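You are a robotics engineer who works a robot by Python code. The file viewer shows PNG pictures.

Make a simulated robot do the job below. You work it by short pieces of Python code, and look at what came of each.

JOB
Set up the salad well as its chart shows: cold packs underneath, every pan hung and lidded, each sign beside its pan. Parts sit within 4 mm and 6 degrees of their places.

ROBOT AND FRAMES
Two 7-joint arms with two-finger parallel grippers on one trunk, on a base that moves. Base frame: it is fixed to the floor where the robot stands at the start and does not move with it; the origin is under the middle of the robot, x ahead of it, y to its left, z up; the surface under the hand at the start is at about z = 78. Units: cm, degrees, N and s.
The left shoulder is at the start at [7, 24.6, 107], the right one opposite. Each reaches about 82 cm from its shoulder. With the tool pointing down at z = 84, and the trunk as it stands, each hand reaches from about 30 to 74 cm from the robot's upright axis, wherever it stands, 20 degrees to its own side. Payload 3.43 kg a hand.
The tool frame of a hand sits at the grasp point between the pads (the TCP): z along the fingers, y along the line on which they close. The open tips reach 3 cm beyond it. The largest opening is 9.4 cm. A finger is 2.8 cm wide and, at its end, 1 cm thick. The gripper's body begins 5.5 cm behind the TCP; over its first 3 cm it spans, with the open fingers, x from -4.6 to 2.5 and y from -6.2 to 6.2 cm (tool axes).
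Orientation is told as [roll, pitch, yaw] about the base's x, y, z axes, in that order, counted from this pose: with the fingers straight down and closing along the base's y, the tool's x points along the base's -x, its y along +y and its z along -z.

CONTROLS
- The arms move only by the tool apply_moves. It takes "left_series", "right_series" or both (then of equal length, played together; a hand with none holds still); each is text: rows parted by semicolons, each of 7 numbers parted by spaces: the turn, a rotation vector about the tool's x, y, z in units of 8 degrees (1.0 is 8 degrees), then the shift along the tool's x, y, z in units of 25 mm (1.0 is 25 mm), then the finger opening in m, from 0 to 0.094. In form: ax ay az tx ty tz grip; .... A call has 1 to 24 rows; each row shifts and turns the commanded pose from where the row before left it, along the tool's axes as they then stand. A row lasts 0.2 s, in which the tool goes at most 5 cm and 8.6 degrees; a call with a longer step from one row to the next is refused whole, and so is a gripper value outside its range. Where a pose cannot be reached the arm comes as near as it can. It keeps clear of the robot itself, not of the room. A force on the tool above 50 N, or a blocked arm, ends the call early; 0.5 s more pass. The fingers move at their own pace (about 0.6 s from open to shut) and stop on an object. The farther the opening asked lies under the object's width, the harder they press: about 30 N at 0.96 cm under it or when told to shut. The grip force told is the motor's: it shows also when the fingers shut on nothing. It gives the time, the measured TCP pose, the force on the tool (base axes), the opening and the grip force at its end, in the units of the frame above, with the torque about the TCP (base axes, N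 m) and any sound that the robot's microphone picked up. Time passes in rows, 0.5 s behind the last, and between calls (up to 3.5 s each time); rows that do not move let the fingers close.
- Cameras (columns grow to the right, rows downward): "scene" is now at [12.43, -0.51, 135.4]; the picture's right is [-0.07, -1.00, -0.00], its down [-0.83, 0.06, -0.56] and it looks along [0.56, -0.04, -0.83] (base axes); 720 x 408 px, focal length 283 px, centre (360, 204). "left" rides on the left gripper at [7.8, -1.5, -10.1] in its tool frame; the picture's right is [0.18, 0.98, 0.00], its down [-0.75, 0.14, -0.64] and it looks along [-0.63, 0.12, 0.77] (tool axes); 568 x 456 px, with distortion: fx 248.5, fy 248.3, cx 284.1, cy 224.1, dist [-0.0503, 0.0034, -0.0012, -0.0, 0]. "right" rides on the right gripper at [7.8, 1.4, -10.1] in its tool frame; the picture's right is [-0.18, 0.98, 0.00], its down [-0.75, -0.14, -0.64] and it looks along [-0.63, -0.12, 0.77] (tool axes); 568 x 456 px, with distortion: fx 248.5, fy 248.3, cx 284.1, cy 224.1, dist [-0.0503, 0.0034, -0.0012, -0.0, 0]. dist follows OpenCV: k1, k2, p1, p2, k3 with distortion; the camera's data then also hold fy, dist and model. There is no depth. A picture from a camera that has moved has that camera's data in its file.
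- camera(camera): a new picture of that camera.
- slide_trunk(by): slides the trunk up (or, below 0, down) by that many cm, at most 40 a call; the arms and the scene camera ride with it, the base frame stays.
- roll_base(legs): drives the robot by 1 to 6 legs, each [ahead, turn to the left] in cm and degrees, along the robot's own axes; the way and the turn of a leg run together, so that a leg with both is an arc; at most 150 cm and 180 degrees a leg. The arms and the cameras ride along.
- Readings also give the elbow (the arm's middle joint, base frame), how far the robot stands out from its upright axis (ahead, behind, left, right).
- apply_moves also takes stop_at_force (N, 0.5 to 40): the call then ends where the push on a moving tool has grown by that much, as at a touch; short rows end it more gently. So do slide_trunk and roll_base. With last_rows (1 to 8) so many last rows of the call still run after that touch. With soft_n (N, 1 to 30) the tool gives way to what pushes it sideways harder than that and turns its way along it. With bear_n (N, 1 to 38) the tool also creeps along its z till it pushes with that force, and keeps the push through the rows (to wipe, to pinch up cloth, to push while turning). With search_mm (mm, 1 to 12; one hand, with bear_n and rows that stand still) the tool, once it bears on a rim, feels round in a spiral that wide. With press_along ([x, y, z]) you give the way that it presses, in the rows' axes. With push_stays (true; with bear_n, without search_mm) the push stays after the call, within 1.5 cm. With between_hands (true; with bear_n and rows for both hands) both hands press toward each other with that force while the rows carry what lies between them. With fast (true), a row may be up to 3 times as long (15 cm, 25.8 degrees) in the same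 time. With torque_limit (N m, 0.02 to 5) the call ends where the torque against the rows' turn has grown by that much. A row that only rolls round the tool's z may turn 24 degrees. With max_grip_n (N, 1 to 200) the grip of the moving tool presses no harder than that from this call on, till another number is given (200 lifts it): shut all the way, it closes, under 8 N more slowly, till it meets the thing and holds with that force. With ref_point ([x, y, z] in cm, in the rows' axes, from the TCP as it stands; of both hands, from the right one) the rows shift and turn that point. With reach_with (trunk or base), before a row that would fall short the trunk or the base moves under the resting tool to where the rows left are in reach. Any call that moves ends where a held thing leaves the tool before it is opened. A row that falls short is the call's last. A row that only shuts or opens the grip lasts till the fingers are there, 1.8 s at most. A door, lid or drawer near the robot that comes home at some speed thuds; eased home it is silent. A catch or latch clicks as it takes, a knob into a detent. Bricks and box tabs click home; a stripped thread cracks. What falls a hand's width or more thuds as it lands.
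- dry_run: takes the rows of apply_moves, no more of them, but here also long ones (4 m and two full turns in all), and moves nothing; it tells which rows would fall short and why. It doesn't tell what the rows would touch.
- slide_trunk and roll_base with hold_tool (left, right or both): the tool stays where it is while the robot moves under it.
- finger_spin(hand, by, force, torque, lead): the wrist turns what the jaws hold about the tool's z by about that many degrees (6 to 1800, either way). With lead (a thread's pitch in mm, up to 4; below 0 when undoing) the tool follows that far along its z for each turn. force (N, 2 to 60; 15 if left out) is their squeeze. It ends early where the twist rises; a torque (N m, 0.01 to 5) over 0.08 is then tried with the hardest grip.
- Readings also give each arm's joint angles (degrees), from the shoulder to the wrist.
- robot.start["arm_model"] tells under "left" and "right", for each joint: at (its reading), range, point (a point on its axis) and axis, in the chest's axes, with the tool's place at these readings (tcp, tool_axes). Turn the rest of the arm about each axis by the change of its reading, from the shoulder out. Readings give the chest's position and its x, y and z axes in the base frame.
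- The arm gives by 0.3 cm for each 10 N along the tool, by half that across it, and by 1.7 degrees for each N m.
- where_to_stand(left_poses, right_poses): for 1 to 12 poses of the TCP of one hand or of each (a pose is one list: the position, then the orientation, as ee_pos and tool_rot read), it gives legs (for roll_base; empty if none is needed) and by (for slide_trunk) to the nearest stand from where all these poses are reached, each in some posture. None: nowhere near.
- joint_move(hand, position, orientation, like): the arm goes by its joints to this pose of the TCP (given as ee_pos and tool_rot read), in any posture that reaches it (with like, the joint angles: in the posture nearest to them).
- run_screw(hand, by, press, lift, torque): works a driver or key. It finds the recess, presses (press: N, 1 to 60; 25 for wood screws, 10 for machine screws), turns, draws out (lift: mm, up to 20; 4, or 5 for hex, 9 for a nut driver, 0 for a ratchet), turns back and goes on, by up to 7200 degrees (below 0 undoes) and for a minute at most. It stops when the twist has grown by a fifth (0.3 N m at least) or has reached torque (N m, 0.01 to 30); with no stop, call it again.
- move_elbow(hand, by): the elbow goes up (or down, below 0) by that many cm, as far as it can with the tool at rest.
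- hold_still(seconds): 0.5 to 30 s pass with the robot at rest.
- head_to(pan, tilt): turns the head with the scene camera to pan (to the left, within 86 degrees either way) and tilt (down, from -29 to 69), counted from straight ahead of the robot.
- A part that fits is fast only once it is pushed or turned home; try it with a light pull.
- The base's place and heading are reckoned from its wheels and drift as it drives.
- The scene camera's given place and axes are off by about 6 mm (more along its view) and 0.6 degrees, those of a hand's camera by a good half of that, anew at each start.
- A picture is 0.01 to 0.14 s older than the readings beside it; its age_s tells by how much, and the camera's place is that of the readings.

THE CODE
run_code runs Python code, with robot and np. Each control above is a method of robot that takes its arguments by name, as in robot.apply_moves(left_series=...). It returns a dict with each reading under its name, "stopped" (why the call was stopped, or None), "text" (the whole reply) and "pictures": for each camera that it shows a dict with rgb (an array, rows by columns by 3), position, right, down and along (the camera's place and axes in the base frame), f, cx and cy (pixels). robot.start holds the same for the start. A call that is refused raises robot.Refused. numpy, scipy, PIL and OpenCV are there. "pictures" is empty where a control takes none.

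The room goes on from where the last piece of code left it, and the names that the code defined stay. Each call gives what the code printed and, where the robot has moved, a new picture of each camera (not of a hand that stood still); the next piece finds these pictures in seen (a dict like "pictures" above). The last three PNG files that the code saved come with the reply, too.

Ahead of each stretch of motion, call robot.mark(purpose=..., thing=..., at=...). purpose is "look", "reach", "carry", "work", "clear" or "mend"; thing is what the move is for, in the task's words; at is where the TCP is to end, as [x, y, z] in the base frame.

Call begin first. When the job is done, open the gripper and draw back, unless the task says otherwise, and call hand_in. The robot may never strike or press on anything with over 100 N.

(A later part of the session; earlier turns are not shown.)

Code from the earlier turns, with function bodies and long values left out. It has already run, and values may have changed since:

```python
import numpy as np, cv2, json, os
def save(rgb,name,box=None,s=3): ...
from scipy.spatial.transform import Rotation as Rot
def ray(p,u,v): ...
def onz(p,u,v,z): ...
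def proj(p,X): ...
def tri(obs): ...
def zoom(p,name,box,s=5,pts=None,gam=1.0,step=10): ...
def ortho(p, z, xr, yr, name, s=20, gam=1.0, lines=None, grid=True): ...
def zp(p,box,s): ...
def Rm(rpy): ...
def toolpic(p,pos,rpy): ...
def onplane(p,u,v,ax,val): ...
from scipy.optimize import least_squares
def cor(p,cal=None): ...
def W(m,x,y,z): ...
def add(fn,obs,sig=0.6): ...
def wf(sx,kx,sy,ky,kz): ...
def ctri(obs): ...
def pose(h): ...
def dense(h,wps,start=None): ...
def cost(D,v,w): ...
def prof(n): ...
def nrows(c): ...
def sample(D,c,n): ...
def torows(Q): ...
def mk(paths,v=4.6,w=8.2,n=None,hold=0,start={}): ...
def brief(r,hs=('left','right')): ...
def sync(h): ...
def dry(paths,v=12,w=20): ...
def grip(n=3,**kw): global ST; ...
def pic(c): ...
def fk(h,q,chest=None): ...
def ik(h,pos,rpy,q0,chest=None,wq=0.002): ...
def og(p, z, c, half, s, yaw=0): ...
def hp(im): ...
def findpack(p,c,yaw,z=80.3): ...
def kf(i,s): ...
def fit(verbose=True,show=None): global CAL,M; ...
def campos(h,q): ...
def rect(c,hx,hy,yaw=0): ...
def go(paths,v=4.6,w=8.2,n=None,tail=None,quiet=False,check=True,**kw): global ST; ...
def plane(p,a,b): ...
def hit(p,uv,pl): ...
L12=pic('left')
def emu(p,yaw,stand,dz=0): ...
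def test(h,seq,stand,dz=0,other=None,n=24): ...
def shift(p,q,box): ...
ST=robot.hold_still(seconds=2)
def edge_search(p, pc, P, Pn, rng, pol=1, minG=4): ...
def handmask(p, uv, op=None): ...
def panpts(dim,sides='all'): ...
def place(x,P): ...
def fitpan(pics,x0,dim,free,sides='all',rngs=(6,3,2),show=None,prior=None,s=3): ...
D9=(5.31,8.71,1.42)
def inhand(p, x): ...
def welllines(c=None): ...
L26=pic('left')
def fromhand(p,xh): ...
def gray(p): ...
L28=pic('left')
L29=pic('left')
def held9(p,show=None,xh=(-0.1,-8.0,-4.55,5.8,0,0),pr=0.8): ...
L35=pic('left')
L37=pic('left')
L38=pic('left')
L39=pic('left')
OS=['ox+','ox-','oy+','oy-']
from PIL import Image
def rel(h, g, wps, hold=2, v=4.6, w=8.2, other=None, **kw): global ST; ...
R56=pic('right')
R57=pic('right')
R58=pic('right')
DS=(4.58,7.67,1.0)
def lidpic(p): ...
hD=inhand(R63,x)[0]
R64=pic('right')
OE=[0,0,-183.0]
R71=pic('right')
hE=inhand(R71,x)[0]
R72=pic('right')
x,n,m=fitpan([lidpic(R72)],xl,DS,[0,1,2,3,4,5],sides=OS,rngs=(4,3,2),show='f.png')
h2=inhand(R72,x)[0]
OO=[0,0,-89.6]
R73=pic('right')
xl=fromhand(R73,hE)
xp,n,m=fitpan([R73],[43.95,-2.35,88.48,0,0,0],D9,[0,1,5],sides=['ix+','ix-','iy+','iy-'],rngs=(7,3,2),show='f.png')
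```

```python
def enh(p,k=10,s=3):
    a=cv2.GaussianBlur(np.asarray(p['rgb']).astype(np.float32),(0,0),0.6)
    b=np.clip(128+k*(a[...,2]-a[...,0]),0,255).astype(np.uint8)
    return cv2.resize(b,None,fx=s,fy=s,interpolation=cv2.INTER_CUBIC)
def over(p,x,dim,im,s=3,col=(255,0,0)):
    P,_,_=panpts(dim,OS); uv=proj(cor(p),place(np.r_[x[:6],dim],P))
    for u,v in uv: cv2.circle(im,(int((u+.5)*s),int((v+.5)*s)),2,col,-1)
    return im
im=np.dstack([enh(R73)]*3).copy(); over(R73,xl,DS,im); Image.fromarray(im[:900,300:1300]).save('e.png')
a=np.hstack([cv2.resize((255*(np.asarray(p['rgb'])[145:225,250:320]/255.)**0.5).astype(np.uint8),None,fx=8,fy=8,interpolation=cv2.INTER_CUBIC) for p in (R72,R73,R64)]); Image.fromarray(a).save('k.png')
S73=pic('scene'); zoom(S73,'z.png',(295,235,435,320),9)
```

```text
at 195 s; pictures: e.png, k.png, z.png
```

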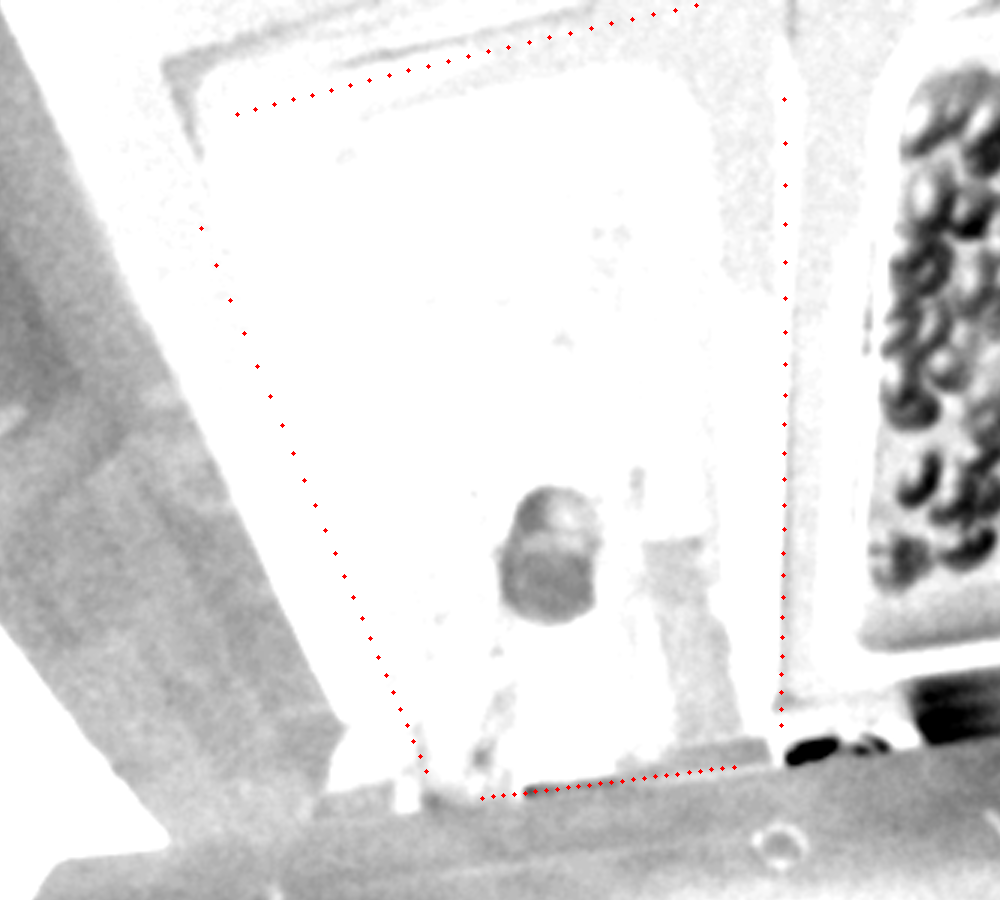

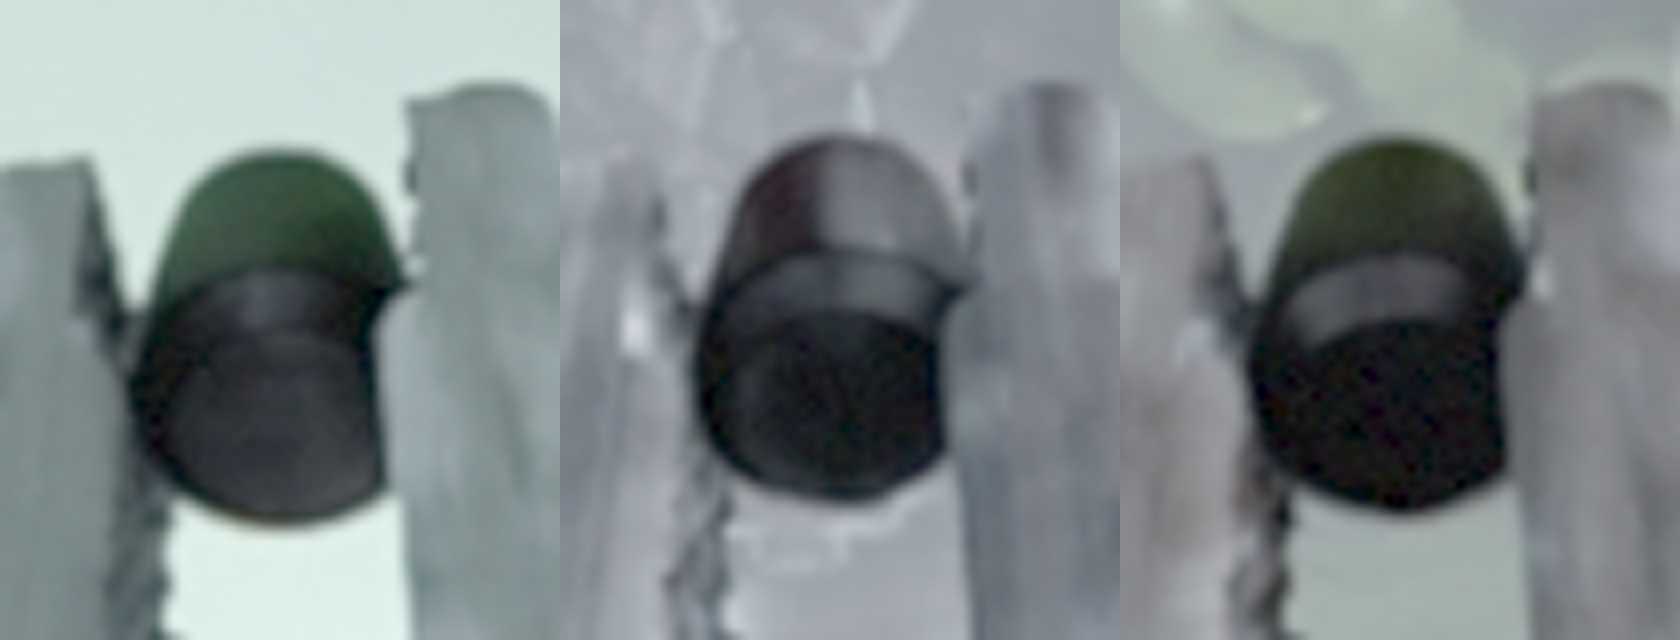

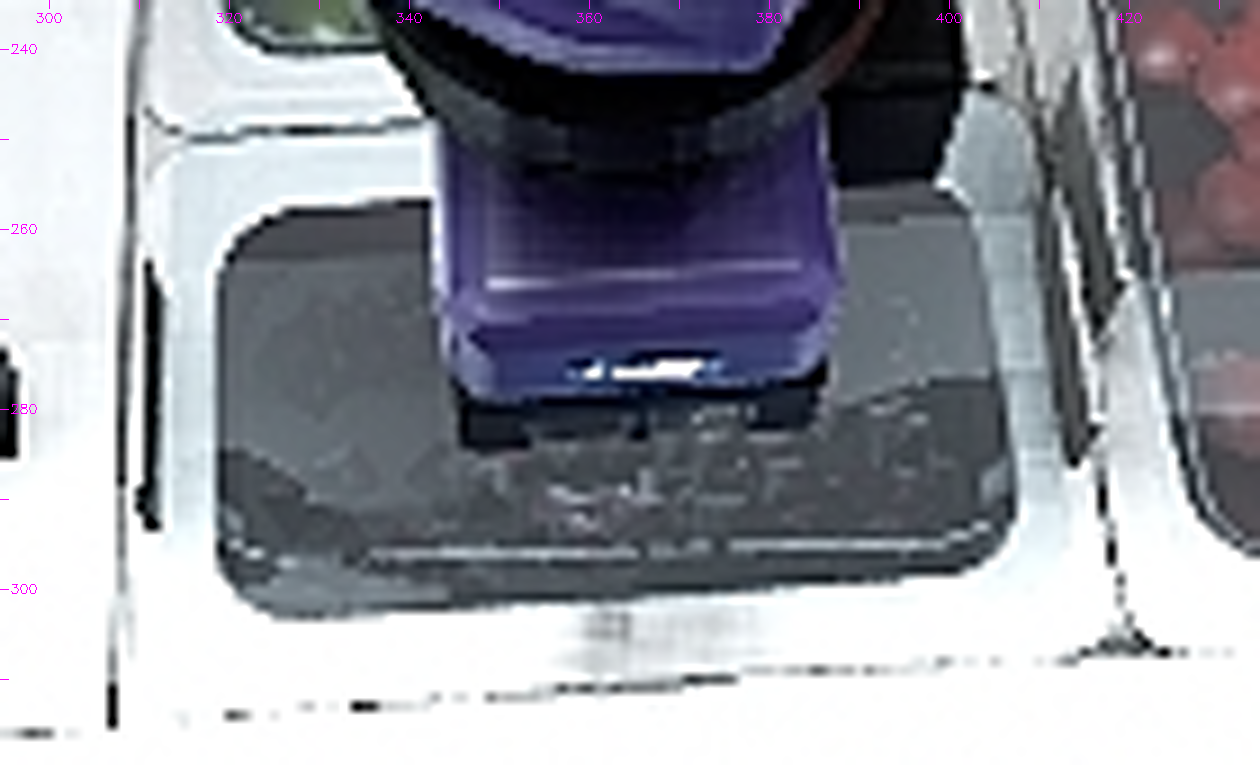

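```python
Rs=[pic('right') for _ in range(4)]
a=np.mean([np.asarray(p['rgb']).astype(np.float32) for p in Rs+[R73]],0)
b=cv2.GaussianBlur(a[...,2]-a[...,0],(0,0),0.5)
im=cv2.resize(np.clip((b-5)*12,0,255).astype(np.uint8),None,fx=4,fy=4,interpolation=cv2.INTER_CUBIC); im=np.dstack([im]*3).copy()
over(R73,xl,DS,im,4); Image.fromarray(im[:1120,560:1560]).save('e.png')
g=cv2.resize(np.clip((a.mean(2)-190)*4,0,255).astype(np.uint8),None,fx=4,fy=4,interpolation=cv2.INTER_CUBIC); g=np.dstack([g]*3).copy()
over(R73,xl,DS,g,4); Image.fromarray(g[:1120,560:1560]).save('g.png')
```

```text
at 195 s; pictures: e.png, g.png
```

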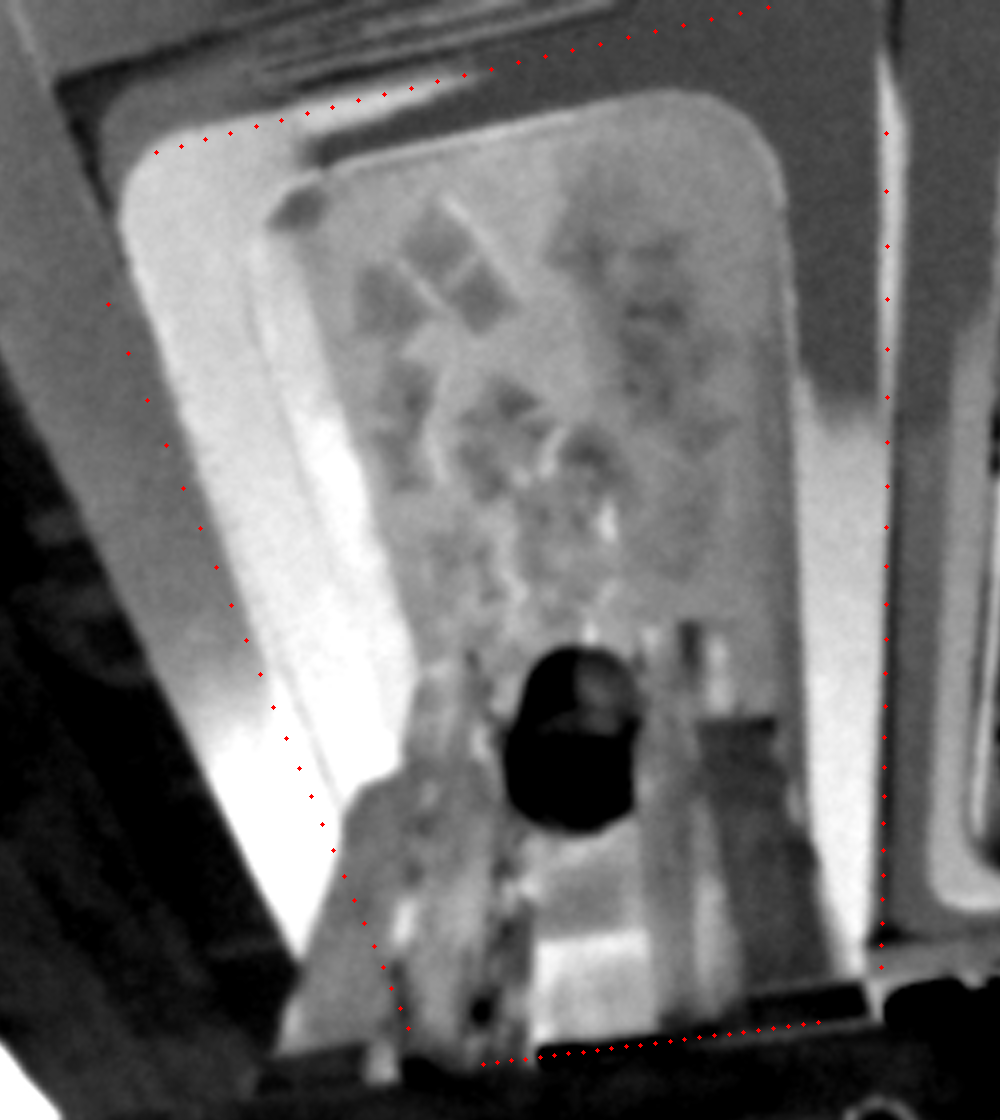

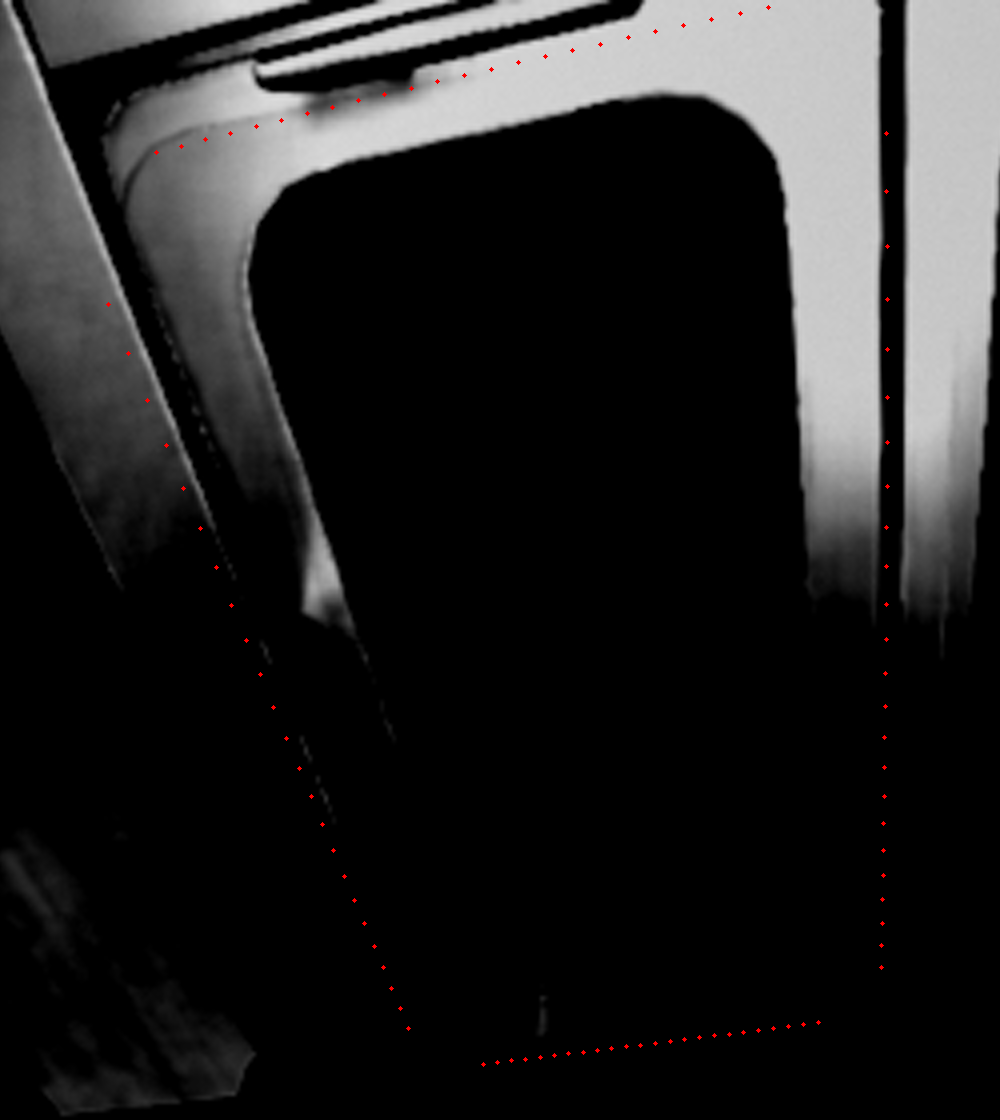

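```python
pc=cor(R73)
E={'l':[(128,250),(178,400),(243,590),(268,665)],'r':[(908,135),(903,290),(897,400),(882,800)],'t':[(200,128),(300,105),(400,85),(470,70)]}
def res(v,pri=2.0):
    Rl=Rot.from_euler('xyz',v[3:6],degrees=True); out=[]
    for k,pts in E.items():
        for X,Y in pts:
            o,d=ray(pc,(X+560)/4-.5,Y/4-.5); o=Rl.inv().apply(o-v[:3]); d=Rl.inv().apply(d); q=o-d*o[2]/d[2]
            out.append({'l':q[0]+4.58,'r':q[0]-4.58,'t':q[1]-7.67}[k]/0.04)
    u=proj(pc,[v[:3]+Rl.apply([0,0,2.28])])[0]; out+=list((u-[284.8,194.8])/0.7)
    return np.r_[out,v[3:5]/pri]
so=least_squares(res,xl); print(so.x.round(2),res(so.x).round(1))
hE2=inhand(R73,so.x)[0]; print(hE2.round(2))
print('check on R64',proj(cor(R64),[fromhand(R64,hD)[:3]+[0,0,2.25]]), 'R72',proj(cor(R72),[fromhand(R72,hE)[:3]+[0,0,2.28]]))
```

```text
[43.87 -2.15 91.72 -1.95 -0.72 -2.1 ] [ 0.6  0.3  0.2 -0.2 -0.2 -0.1 -0.8  0.2 -0.3  0.2  0.3  0.7 -0.2 -0.9 -1.  -0.4]
[-0.19 -0.05 -3.74 -1.93 -0.5  87.3 ]
check on R64 [[284.03641284 194.79274334]] R72 [[284.50091659 196.83450882]]
at 195 s; pictures: none, as the robot has not moved
```

```python
OO=[0,1.2,-87.4]
r=go({'right':[([44.17,-2.8,94.2],OO,None,0.5),([44.17,-2.8,92.2],OO,None,0)]},n=5,stop_at_force=3.5)
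R74=pic('right'); R74['op']=2.04
xl=fromhand(R74,hE2); print('lid',xl)
xp,n,m=fitpan([R74],[43.87,-2.37,88.48,0,0,0],D9,[0,1,5],sides=['ix+','ix-','iy+','iy-'],rngs=(5,3,2),show='f.png'); print('pan',xp,n,m)
def blue(p,x,dim,name):
    a=np.asarray(p['rgb']).astype(np.float32); b=cv2.GaussianBlur(a[...,2]-a[...,0],(0,0),0.7)
    im=cv2.resize(np.clip((b-5)*12,0,255).astype(np.uint8),None,fx=4,fy=4,interpolation=cv2.INTER_CUBIC); im=np.dstack([im]*3).copy()
    over(p,x,dim,im,4); Image.fromarray(im[:1120,500:1600]).save(name)
blue(R74,xl,DS,'e.png')
```

```text
right rows 5 err [-0.07  0.25  0.72]
t 197.3 stopped: stopped in row 5 (right hand): the force on the tool changed by as much as was asked; the commanded pose now lies on the row's line, as far along as the tool got
  right [44.1, -2.55, 92.92] [0.2, 1.0, -87.3] F [-0.9, 0.1, 0.9] T [-0.01, 0.0, -0.01] open 2.06 grip 30.4 q [106.1, 28.8, 88.2, 135.0, 73.0, 100.3, -18.3] elb [49.89, -36.13, 114.71]
  >> right joints allow a turn about the tool's z of: [230.0, -150.0]
  >> stopped in row 5 (right hand): the force on the tool changed by as much as was asked; the commanded pose now lies on the row's line, as far along as the tool got
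lid [44.03705125 -2.41362412 89.28187239 -0.97248859 -0.58748184  0.06690844]
pan [43.96987117 -2.39899645 88.48        0.          0.          0.05240879  5.31        8.71        1.42      ] 48 0.24877922536566932
at 197 s; pictures: scene, right, f.png, e.png
```

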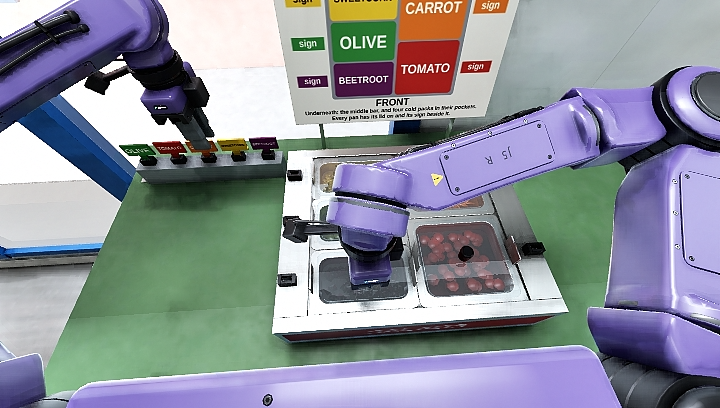

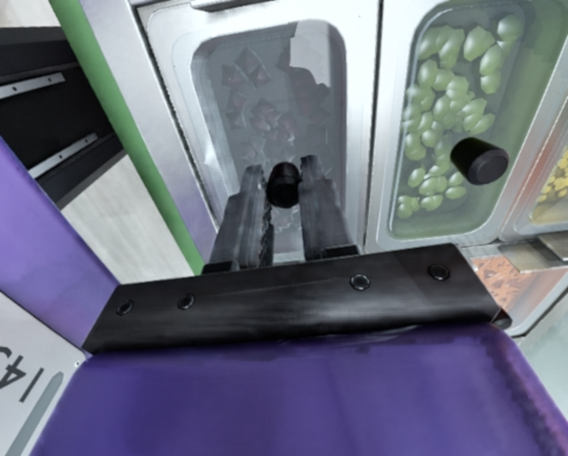

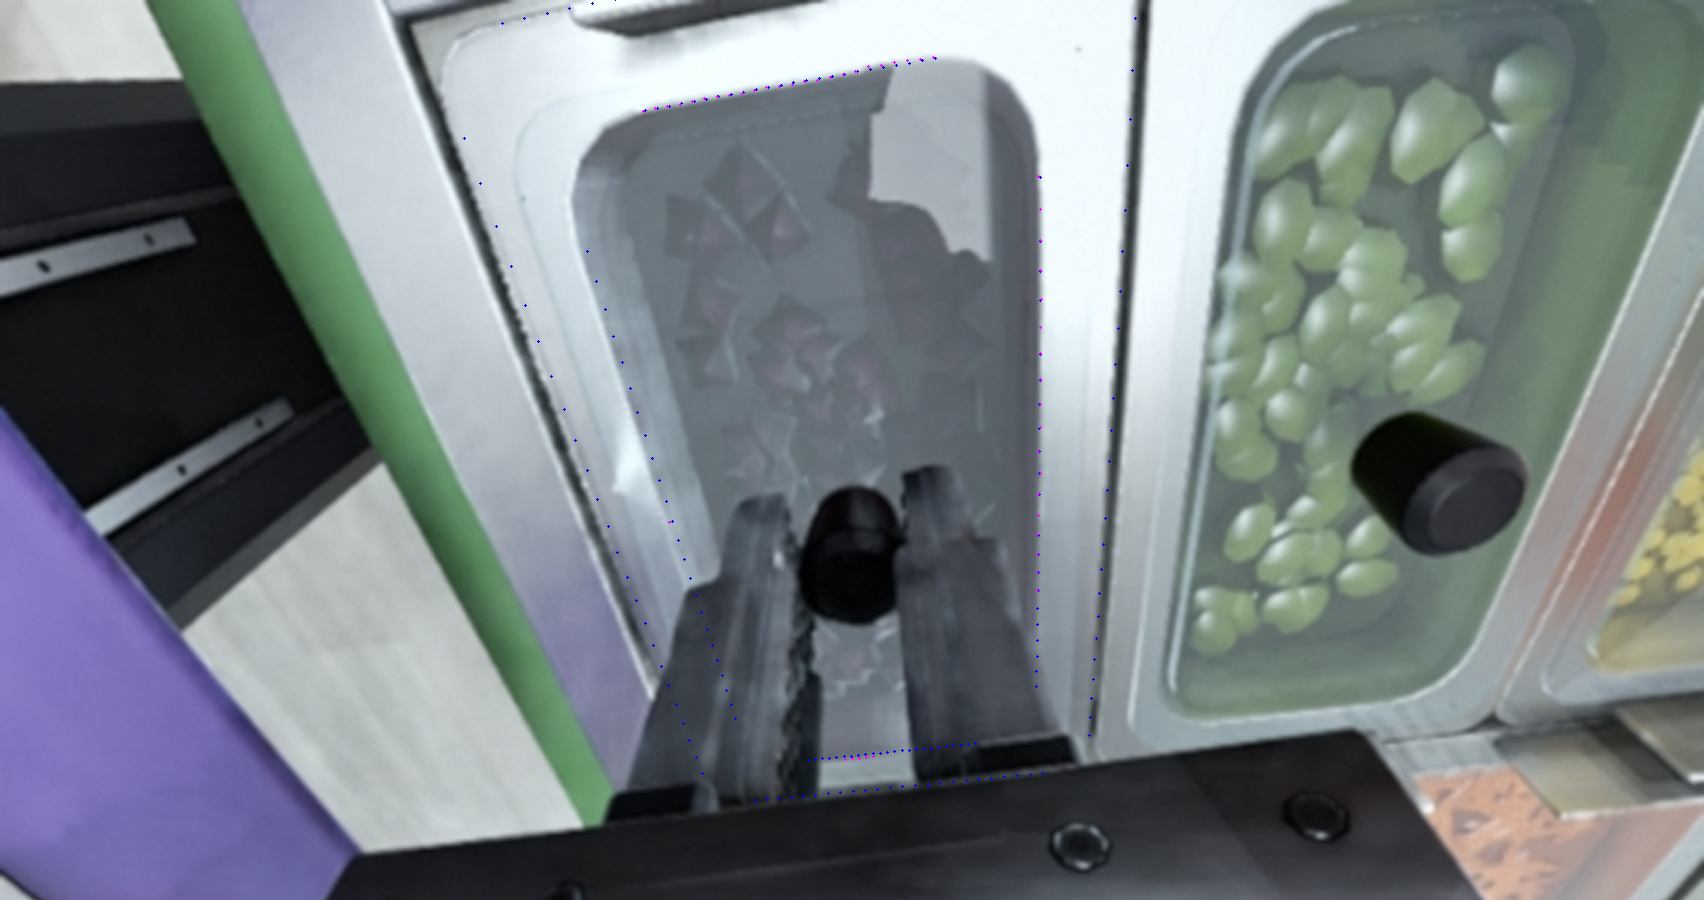

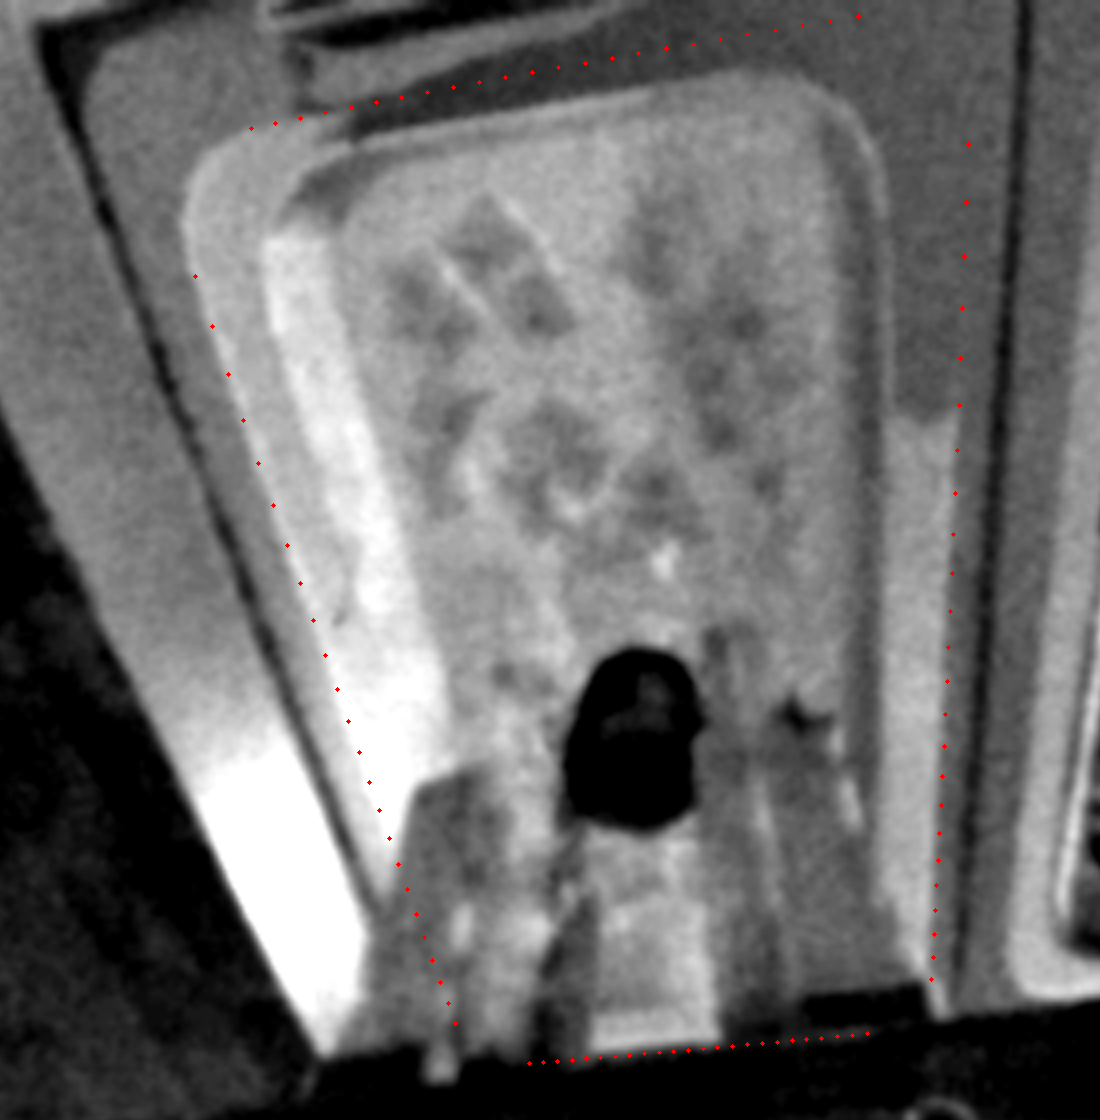

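```python
L70=pic('left'); L70['op']=2.1
Image.fromarray(L70['rgb']).resize((1136,912),Image.LANCZOS).save('l.png')
S74=pic('scene'); zoom(S74,'z.png',(112,125,292,190),8)
print(robot.start['arm_model']['left'])
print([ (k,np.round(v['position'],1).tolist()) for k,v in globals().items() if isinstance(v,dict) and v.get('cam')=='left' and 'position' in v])
```

```text
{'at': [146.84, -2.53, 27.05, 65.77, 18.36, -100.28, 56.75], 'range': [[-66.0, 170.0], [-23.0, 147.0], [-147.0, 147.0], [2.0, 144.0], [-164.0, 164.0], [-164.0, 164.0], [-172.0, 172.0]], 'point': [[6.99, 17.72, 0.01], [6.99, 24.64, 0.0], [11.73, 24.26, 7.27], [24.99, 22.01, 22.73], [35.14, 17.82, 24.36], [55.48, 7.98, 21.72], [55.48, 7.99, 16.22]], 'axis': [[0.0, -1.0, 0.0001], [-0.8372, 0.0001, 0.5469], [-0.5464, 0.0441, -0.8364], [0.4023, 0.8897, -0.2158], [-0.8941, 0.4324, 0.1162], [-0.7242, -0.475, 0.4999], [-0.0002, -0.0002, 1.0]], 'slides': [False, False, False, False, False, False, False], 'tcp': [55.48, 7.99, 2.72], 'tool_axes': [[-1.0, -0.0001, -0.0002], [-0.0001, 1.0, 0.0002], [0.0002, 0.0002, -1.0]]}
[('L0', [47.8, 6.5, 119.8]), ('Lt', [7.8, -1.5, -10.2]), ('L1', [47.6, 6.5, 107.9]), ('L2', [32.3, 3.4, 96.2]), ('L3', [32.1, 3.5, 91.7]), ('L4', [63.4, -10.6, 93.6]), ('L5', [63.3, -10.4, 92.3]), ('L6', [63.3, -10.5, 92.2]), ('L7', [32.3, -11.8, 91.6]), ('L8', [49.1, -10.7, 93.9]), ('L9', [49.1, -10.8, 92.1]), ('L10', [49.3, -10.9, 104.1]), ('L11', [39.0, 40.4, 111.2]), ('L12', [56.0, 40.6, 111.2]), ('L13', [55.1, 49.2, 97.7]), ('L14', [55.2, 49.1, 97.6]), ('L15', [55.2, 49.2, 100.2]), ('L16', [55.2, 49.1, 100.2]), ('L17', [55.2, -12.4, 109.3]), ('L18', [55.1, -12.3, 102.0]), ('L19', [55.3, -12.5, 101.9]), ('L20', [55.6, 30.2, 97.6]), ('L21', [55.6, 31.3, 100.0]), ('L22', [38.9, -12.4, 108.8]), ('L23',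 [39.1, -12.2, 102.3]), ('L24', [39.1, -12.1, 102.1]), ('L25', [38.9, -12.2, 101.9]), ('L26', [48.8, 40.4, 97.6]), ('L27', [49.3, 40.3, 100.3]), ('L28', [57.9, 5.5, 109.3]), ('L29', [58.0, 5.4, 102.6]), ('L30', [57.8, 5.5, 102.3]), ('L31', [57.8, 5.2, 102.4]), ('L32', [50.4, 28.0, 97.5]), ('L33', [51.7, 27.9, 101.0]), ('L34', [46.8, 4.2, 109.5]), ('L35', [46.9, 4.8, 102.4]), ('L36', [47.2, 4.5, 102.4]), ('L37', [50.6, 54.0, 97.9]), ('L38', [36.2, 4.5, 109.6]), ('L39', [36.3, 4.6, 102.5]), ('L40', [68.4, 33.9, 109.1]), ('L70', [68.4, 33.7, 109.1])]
at 197 s; pictures: l.png, z.png
```

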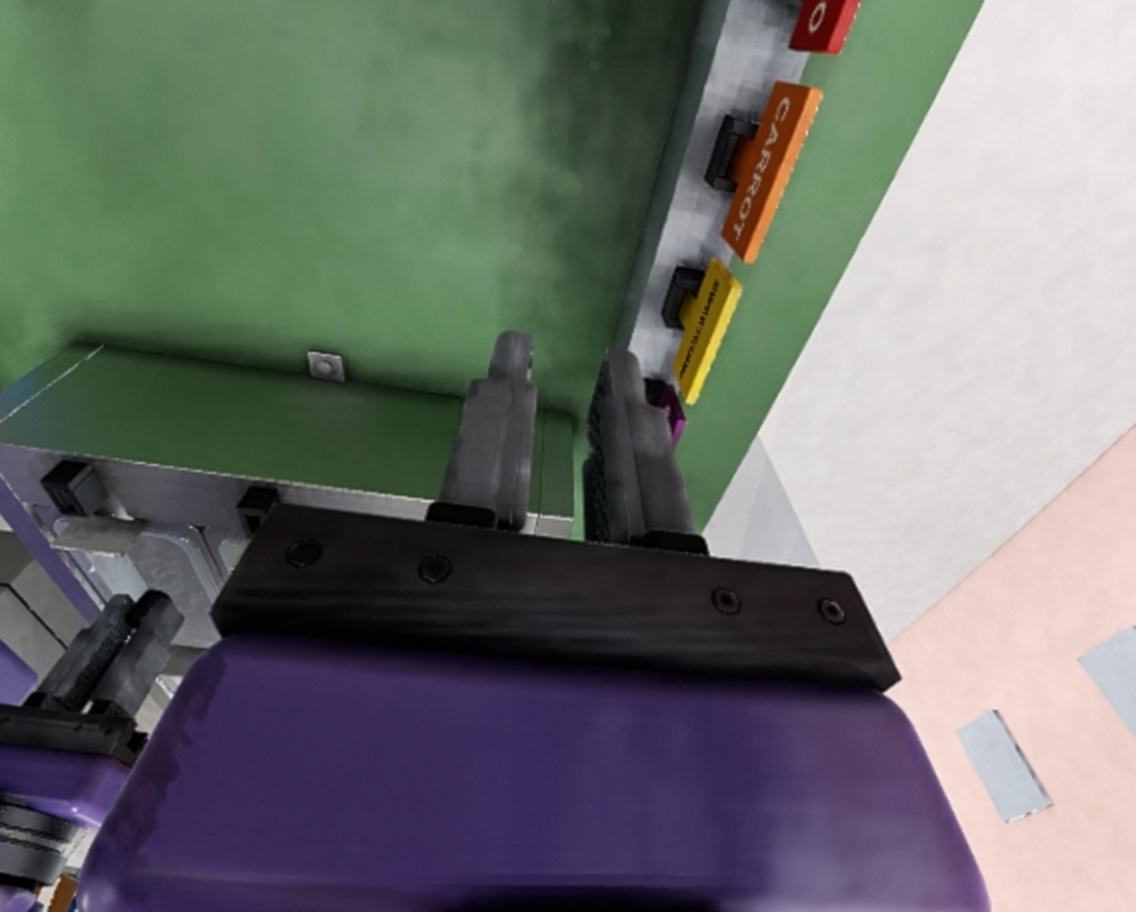

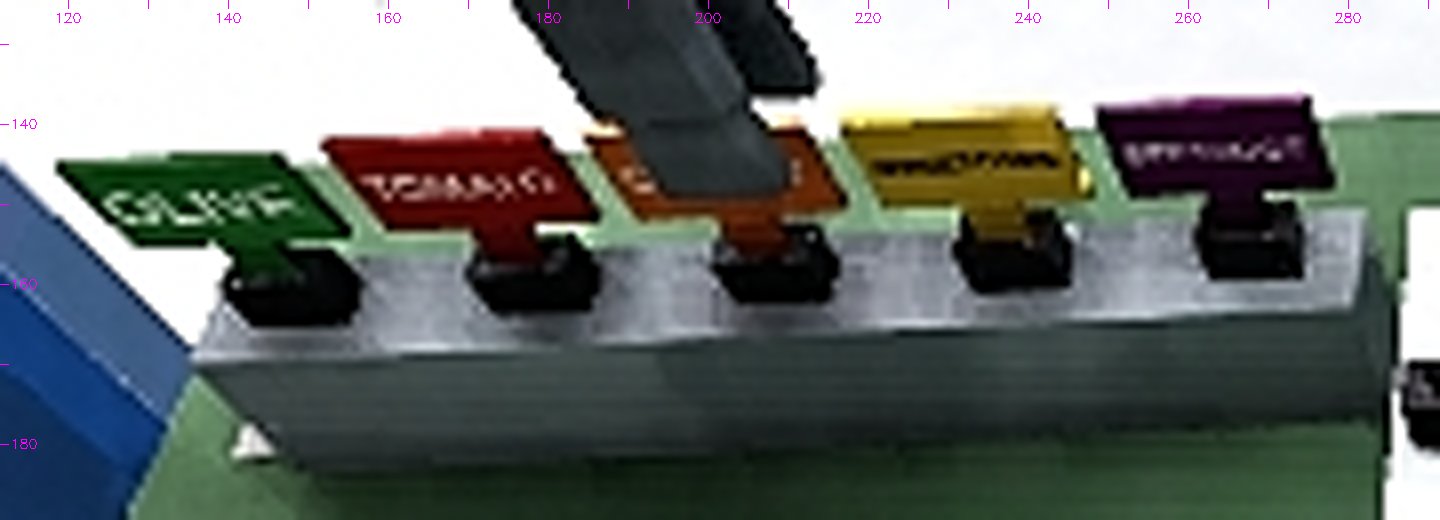

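```python
def crop(p,P,half=45,s=8,gam=0.5):
    u,v=proj(cor(p),[P])[0]; x0,y0=int(round(u))-half,int(round(v))-half
    a=np.pad(np.asarray(p['rgb']),((200,200),(200,200),(0,0)))[y0+200:y0+200+2*half,x0+200:x0+200+2*half]
    return cv2.resize((255*(a/255.)**gam).astype(np.uint8),None,fx=s,fy=s,interpolation=cv2.INTER_CUBIC),(x0,y0)
def sheet(items,name,cols=3,**k):
    ims=[]
    for p,P in items:
        im,o=crop(p,P,**k); ims.append(im); print(o,np.round(p['position'],1))
    while len(ims)%cols: ims.append(ims[0]*0)
    Image.fromarray(np.vstack([np.hstack(ims[i:i+cols]) for i in range(0,len(ims),cols)])).save(name)
sheet([(R56,[46.7,-32.3,90]),(R57,[46.7,-32.3,90]),(R58,[46.7,-32.3,90]),(L38,[43.95,9.7,90]),(L39,[43.95,9.7,90]),(L35,[54.8,9.7,90])],'a.png',half=45,s=6,gam=0.45)
ortho(cor(L70),89.1,(73,82),(15,40),'o.png',s=55,gam=0.7)
```

```text
(437, 76) [ 56.7 -21.5 103.7]
(460, 98) [ 56.6 -21.6 101.2]
(30, 139) [ 51.4 -44.3 101.4]
(279, 111) [ 36.2   4.5 109.6]
(296, 159) [ 36.3   4.6 102.5]
(291, 162) [ 46.9   4.8 102.4]
at 197 s; pictures: a.png, o.png
```

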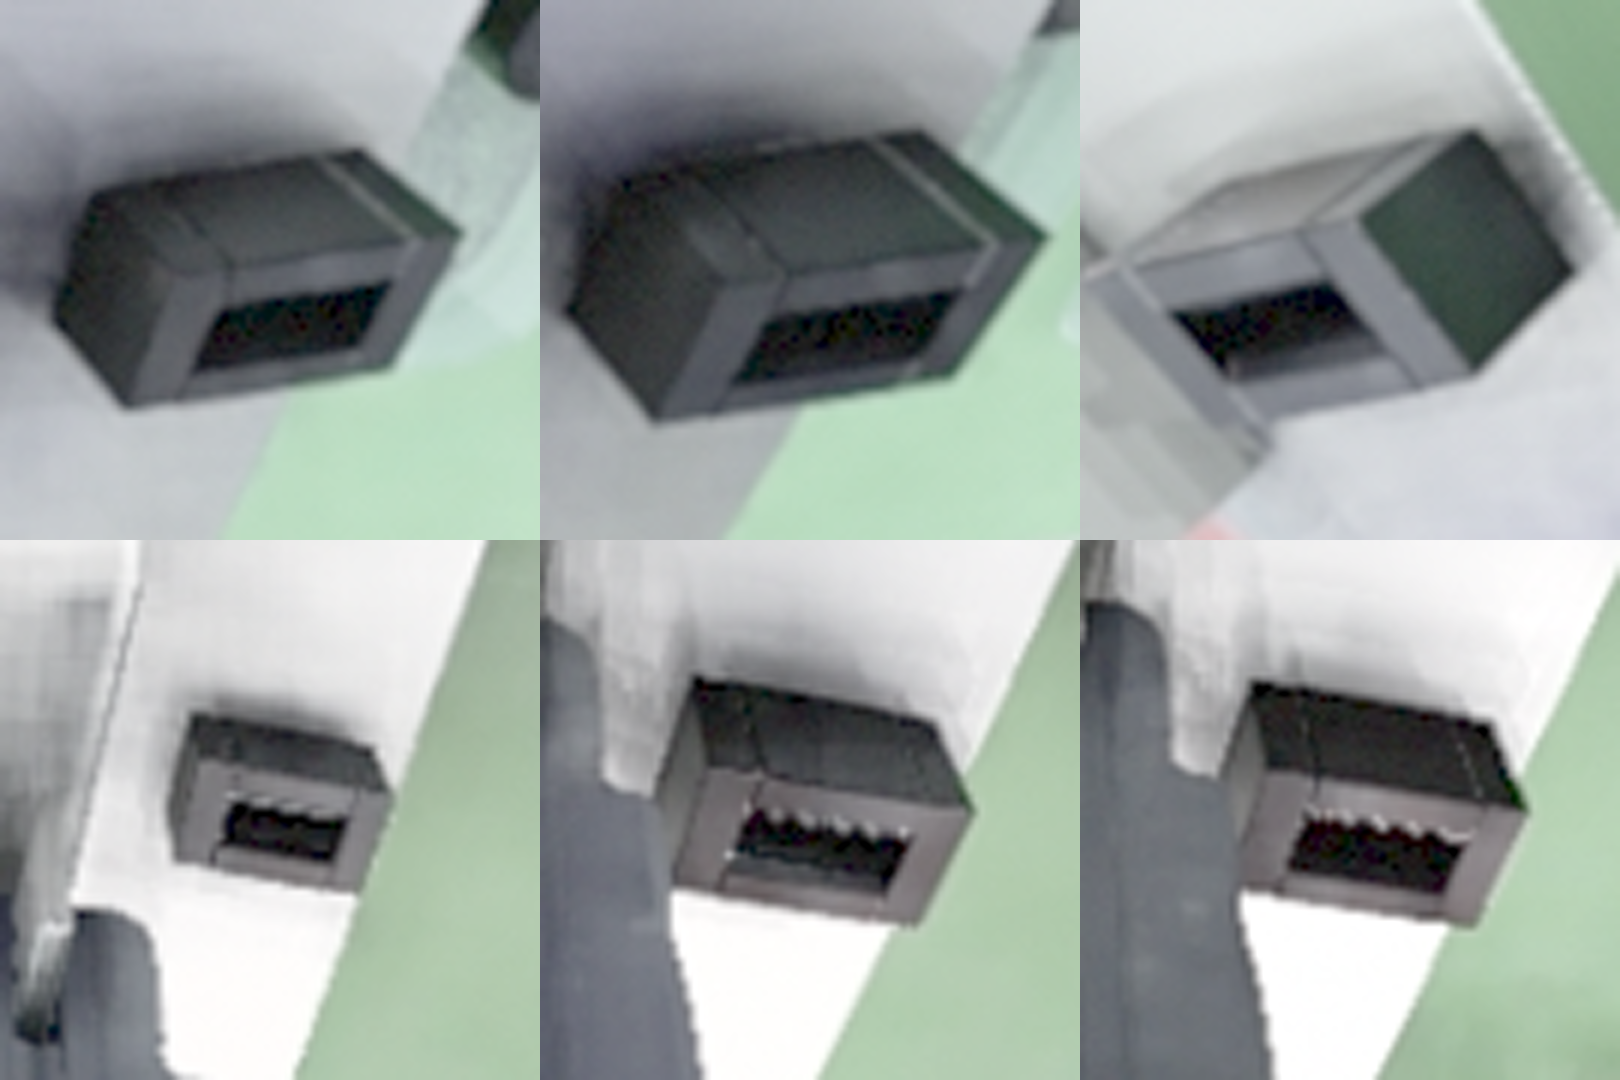

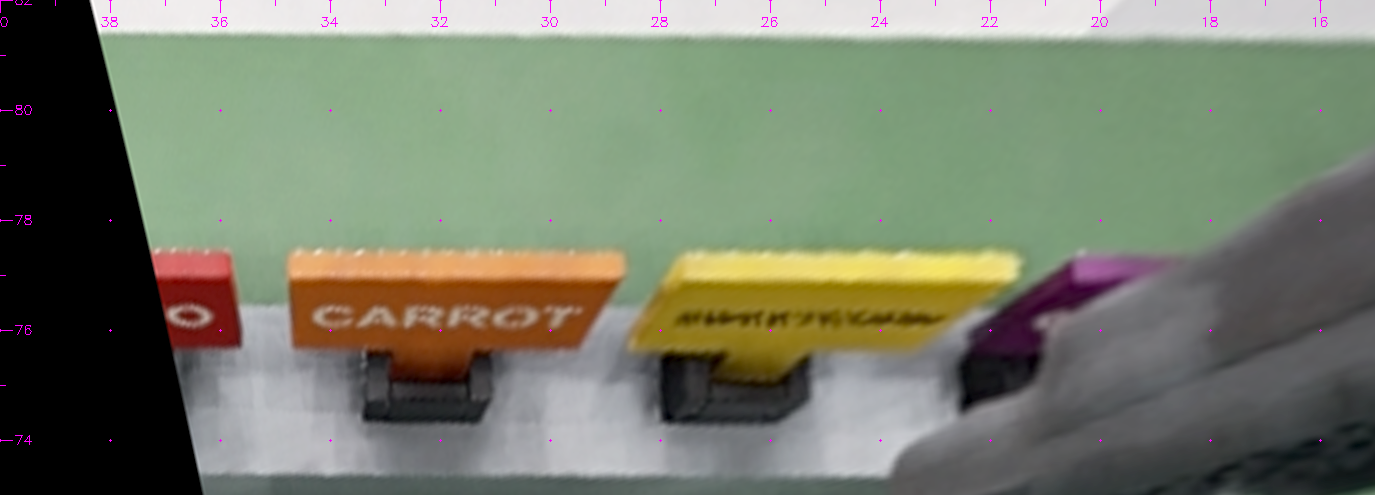

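```python
def U(p,o,ox,oy,s=6): return lambda X,Y:(p,o[0]+(X-ox)/s-.5,o[1]+(Y-oy)/s-.5)
a=U(R56,(437,76),0,0); b=U(R57,(460,98),540,0); c=U(R58,(30,139),1080,0)
for nm,obs in dict(c1=[a(178,275),b(722,285),c(1082,272)],c2=[a(463,233),b(1048,235),c(1360,218)],c3=[a(393,370),b(953,378),c(1475,375)],b2=[a(360,148),b(920,130),c(1473,130)]).items():
    X,e=ctri(obs); print(nm,X.round(2),e)
d=U(L38,(279,111),0,540); e_=U(L39,(296,159),540,540)
ims=[ortho(cor(p),90.55,(c0-2.5,c0+2.5),(c1-2.5,c1+2.5),None,s=100,gam=0.45) for p,c0,c1 in ((R56,46.7,-32.3),(R57,46.7,-32.3),(R58,46.7,-32.3),(L38,43.95,9.7),(L39,43.95,9.7),(L35,54.8,9.7))]
ims=[i[:500,:500] for i in ims]
Image.fromarray(np.vstack([np.hstack(ims[:3]),np.hstack(ims[3:])])).save('a.png')
sheet([(L12,[77.4,25,86]),(L26,[77.4,32,86]),(L28,[77.4,18,86]),(L29,[77.4,18,86]),(L37,[77.4,46,86]),(L70,[77.4,31.7,86])],'b.png',half=45,s=6,gam=0.6)
```

```text
c1 [ 47.43 -30.74  90.78] [0.06, 0.02, 0.08]
c2 [ 47.39 -33.48  90.74] [0.06, 0.01, 0.05]
c3 [ 45.9  -33.47  90.77] [0.05, 0.02, 0.03]
b2 [ 47.4  -33.43  89.09] [0.04, 0.02, 0.02]
(86, 162) [ 56.   40.6 111.2]
(563, 216) [48.8 40.4 97.6]
(320, 200) [ 57.9   5.5 109.3]
(332, 244) [ 58.    5.4 102.6]
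(550, 208) [50.6 54.  97.9]
(334, 39) [ 68.4  33.7 109.1]
at 197 s; pictures: a.png, b.png
```

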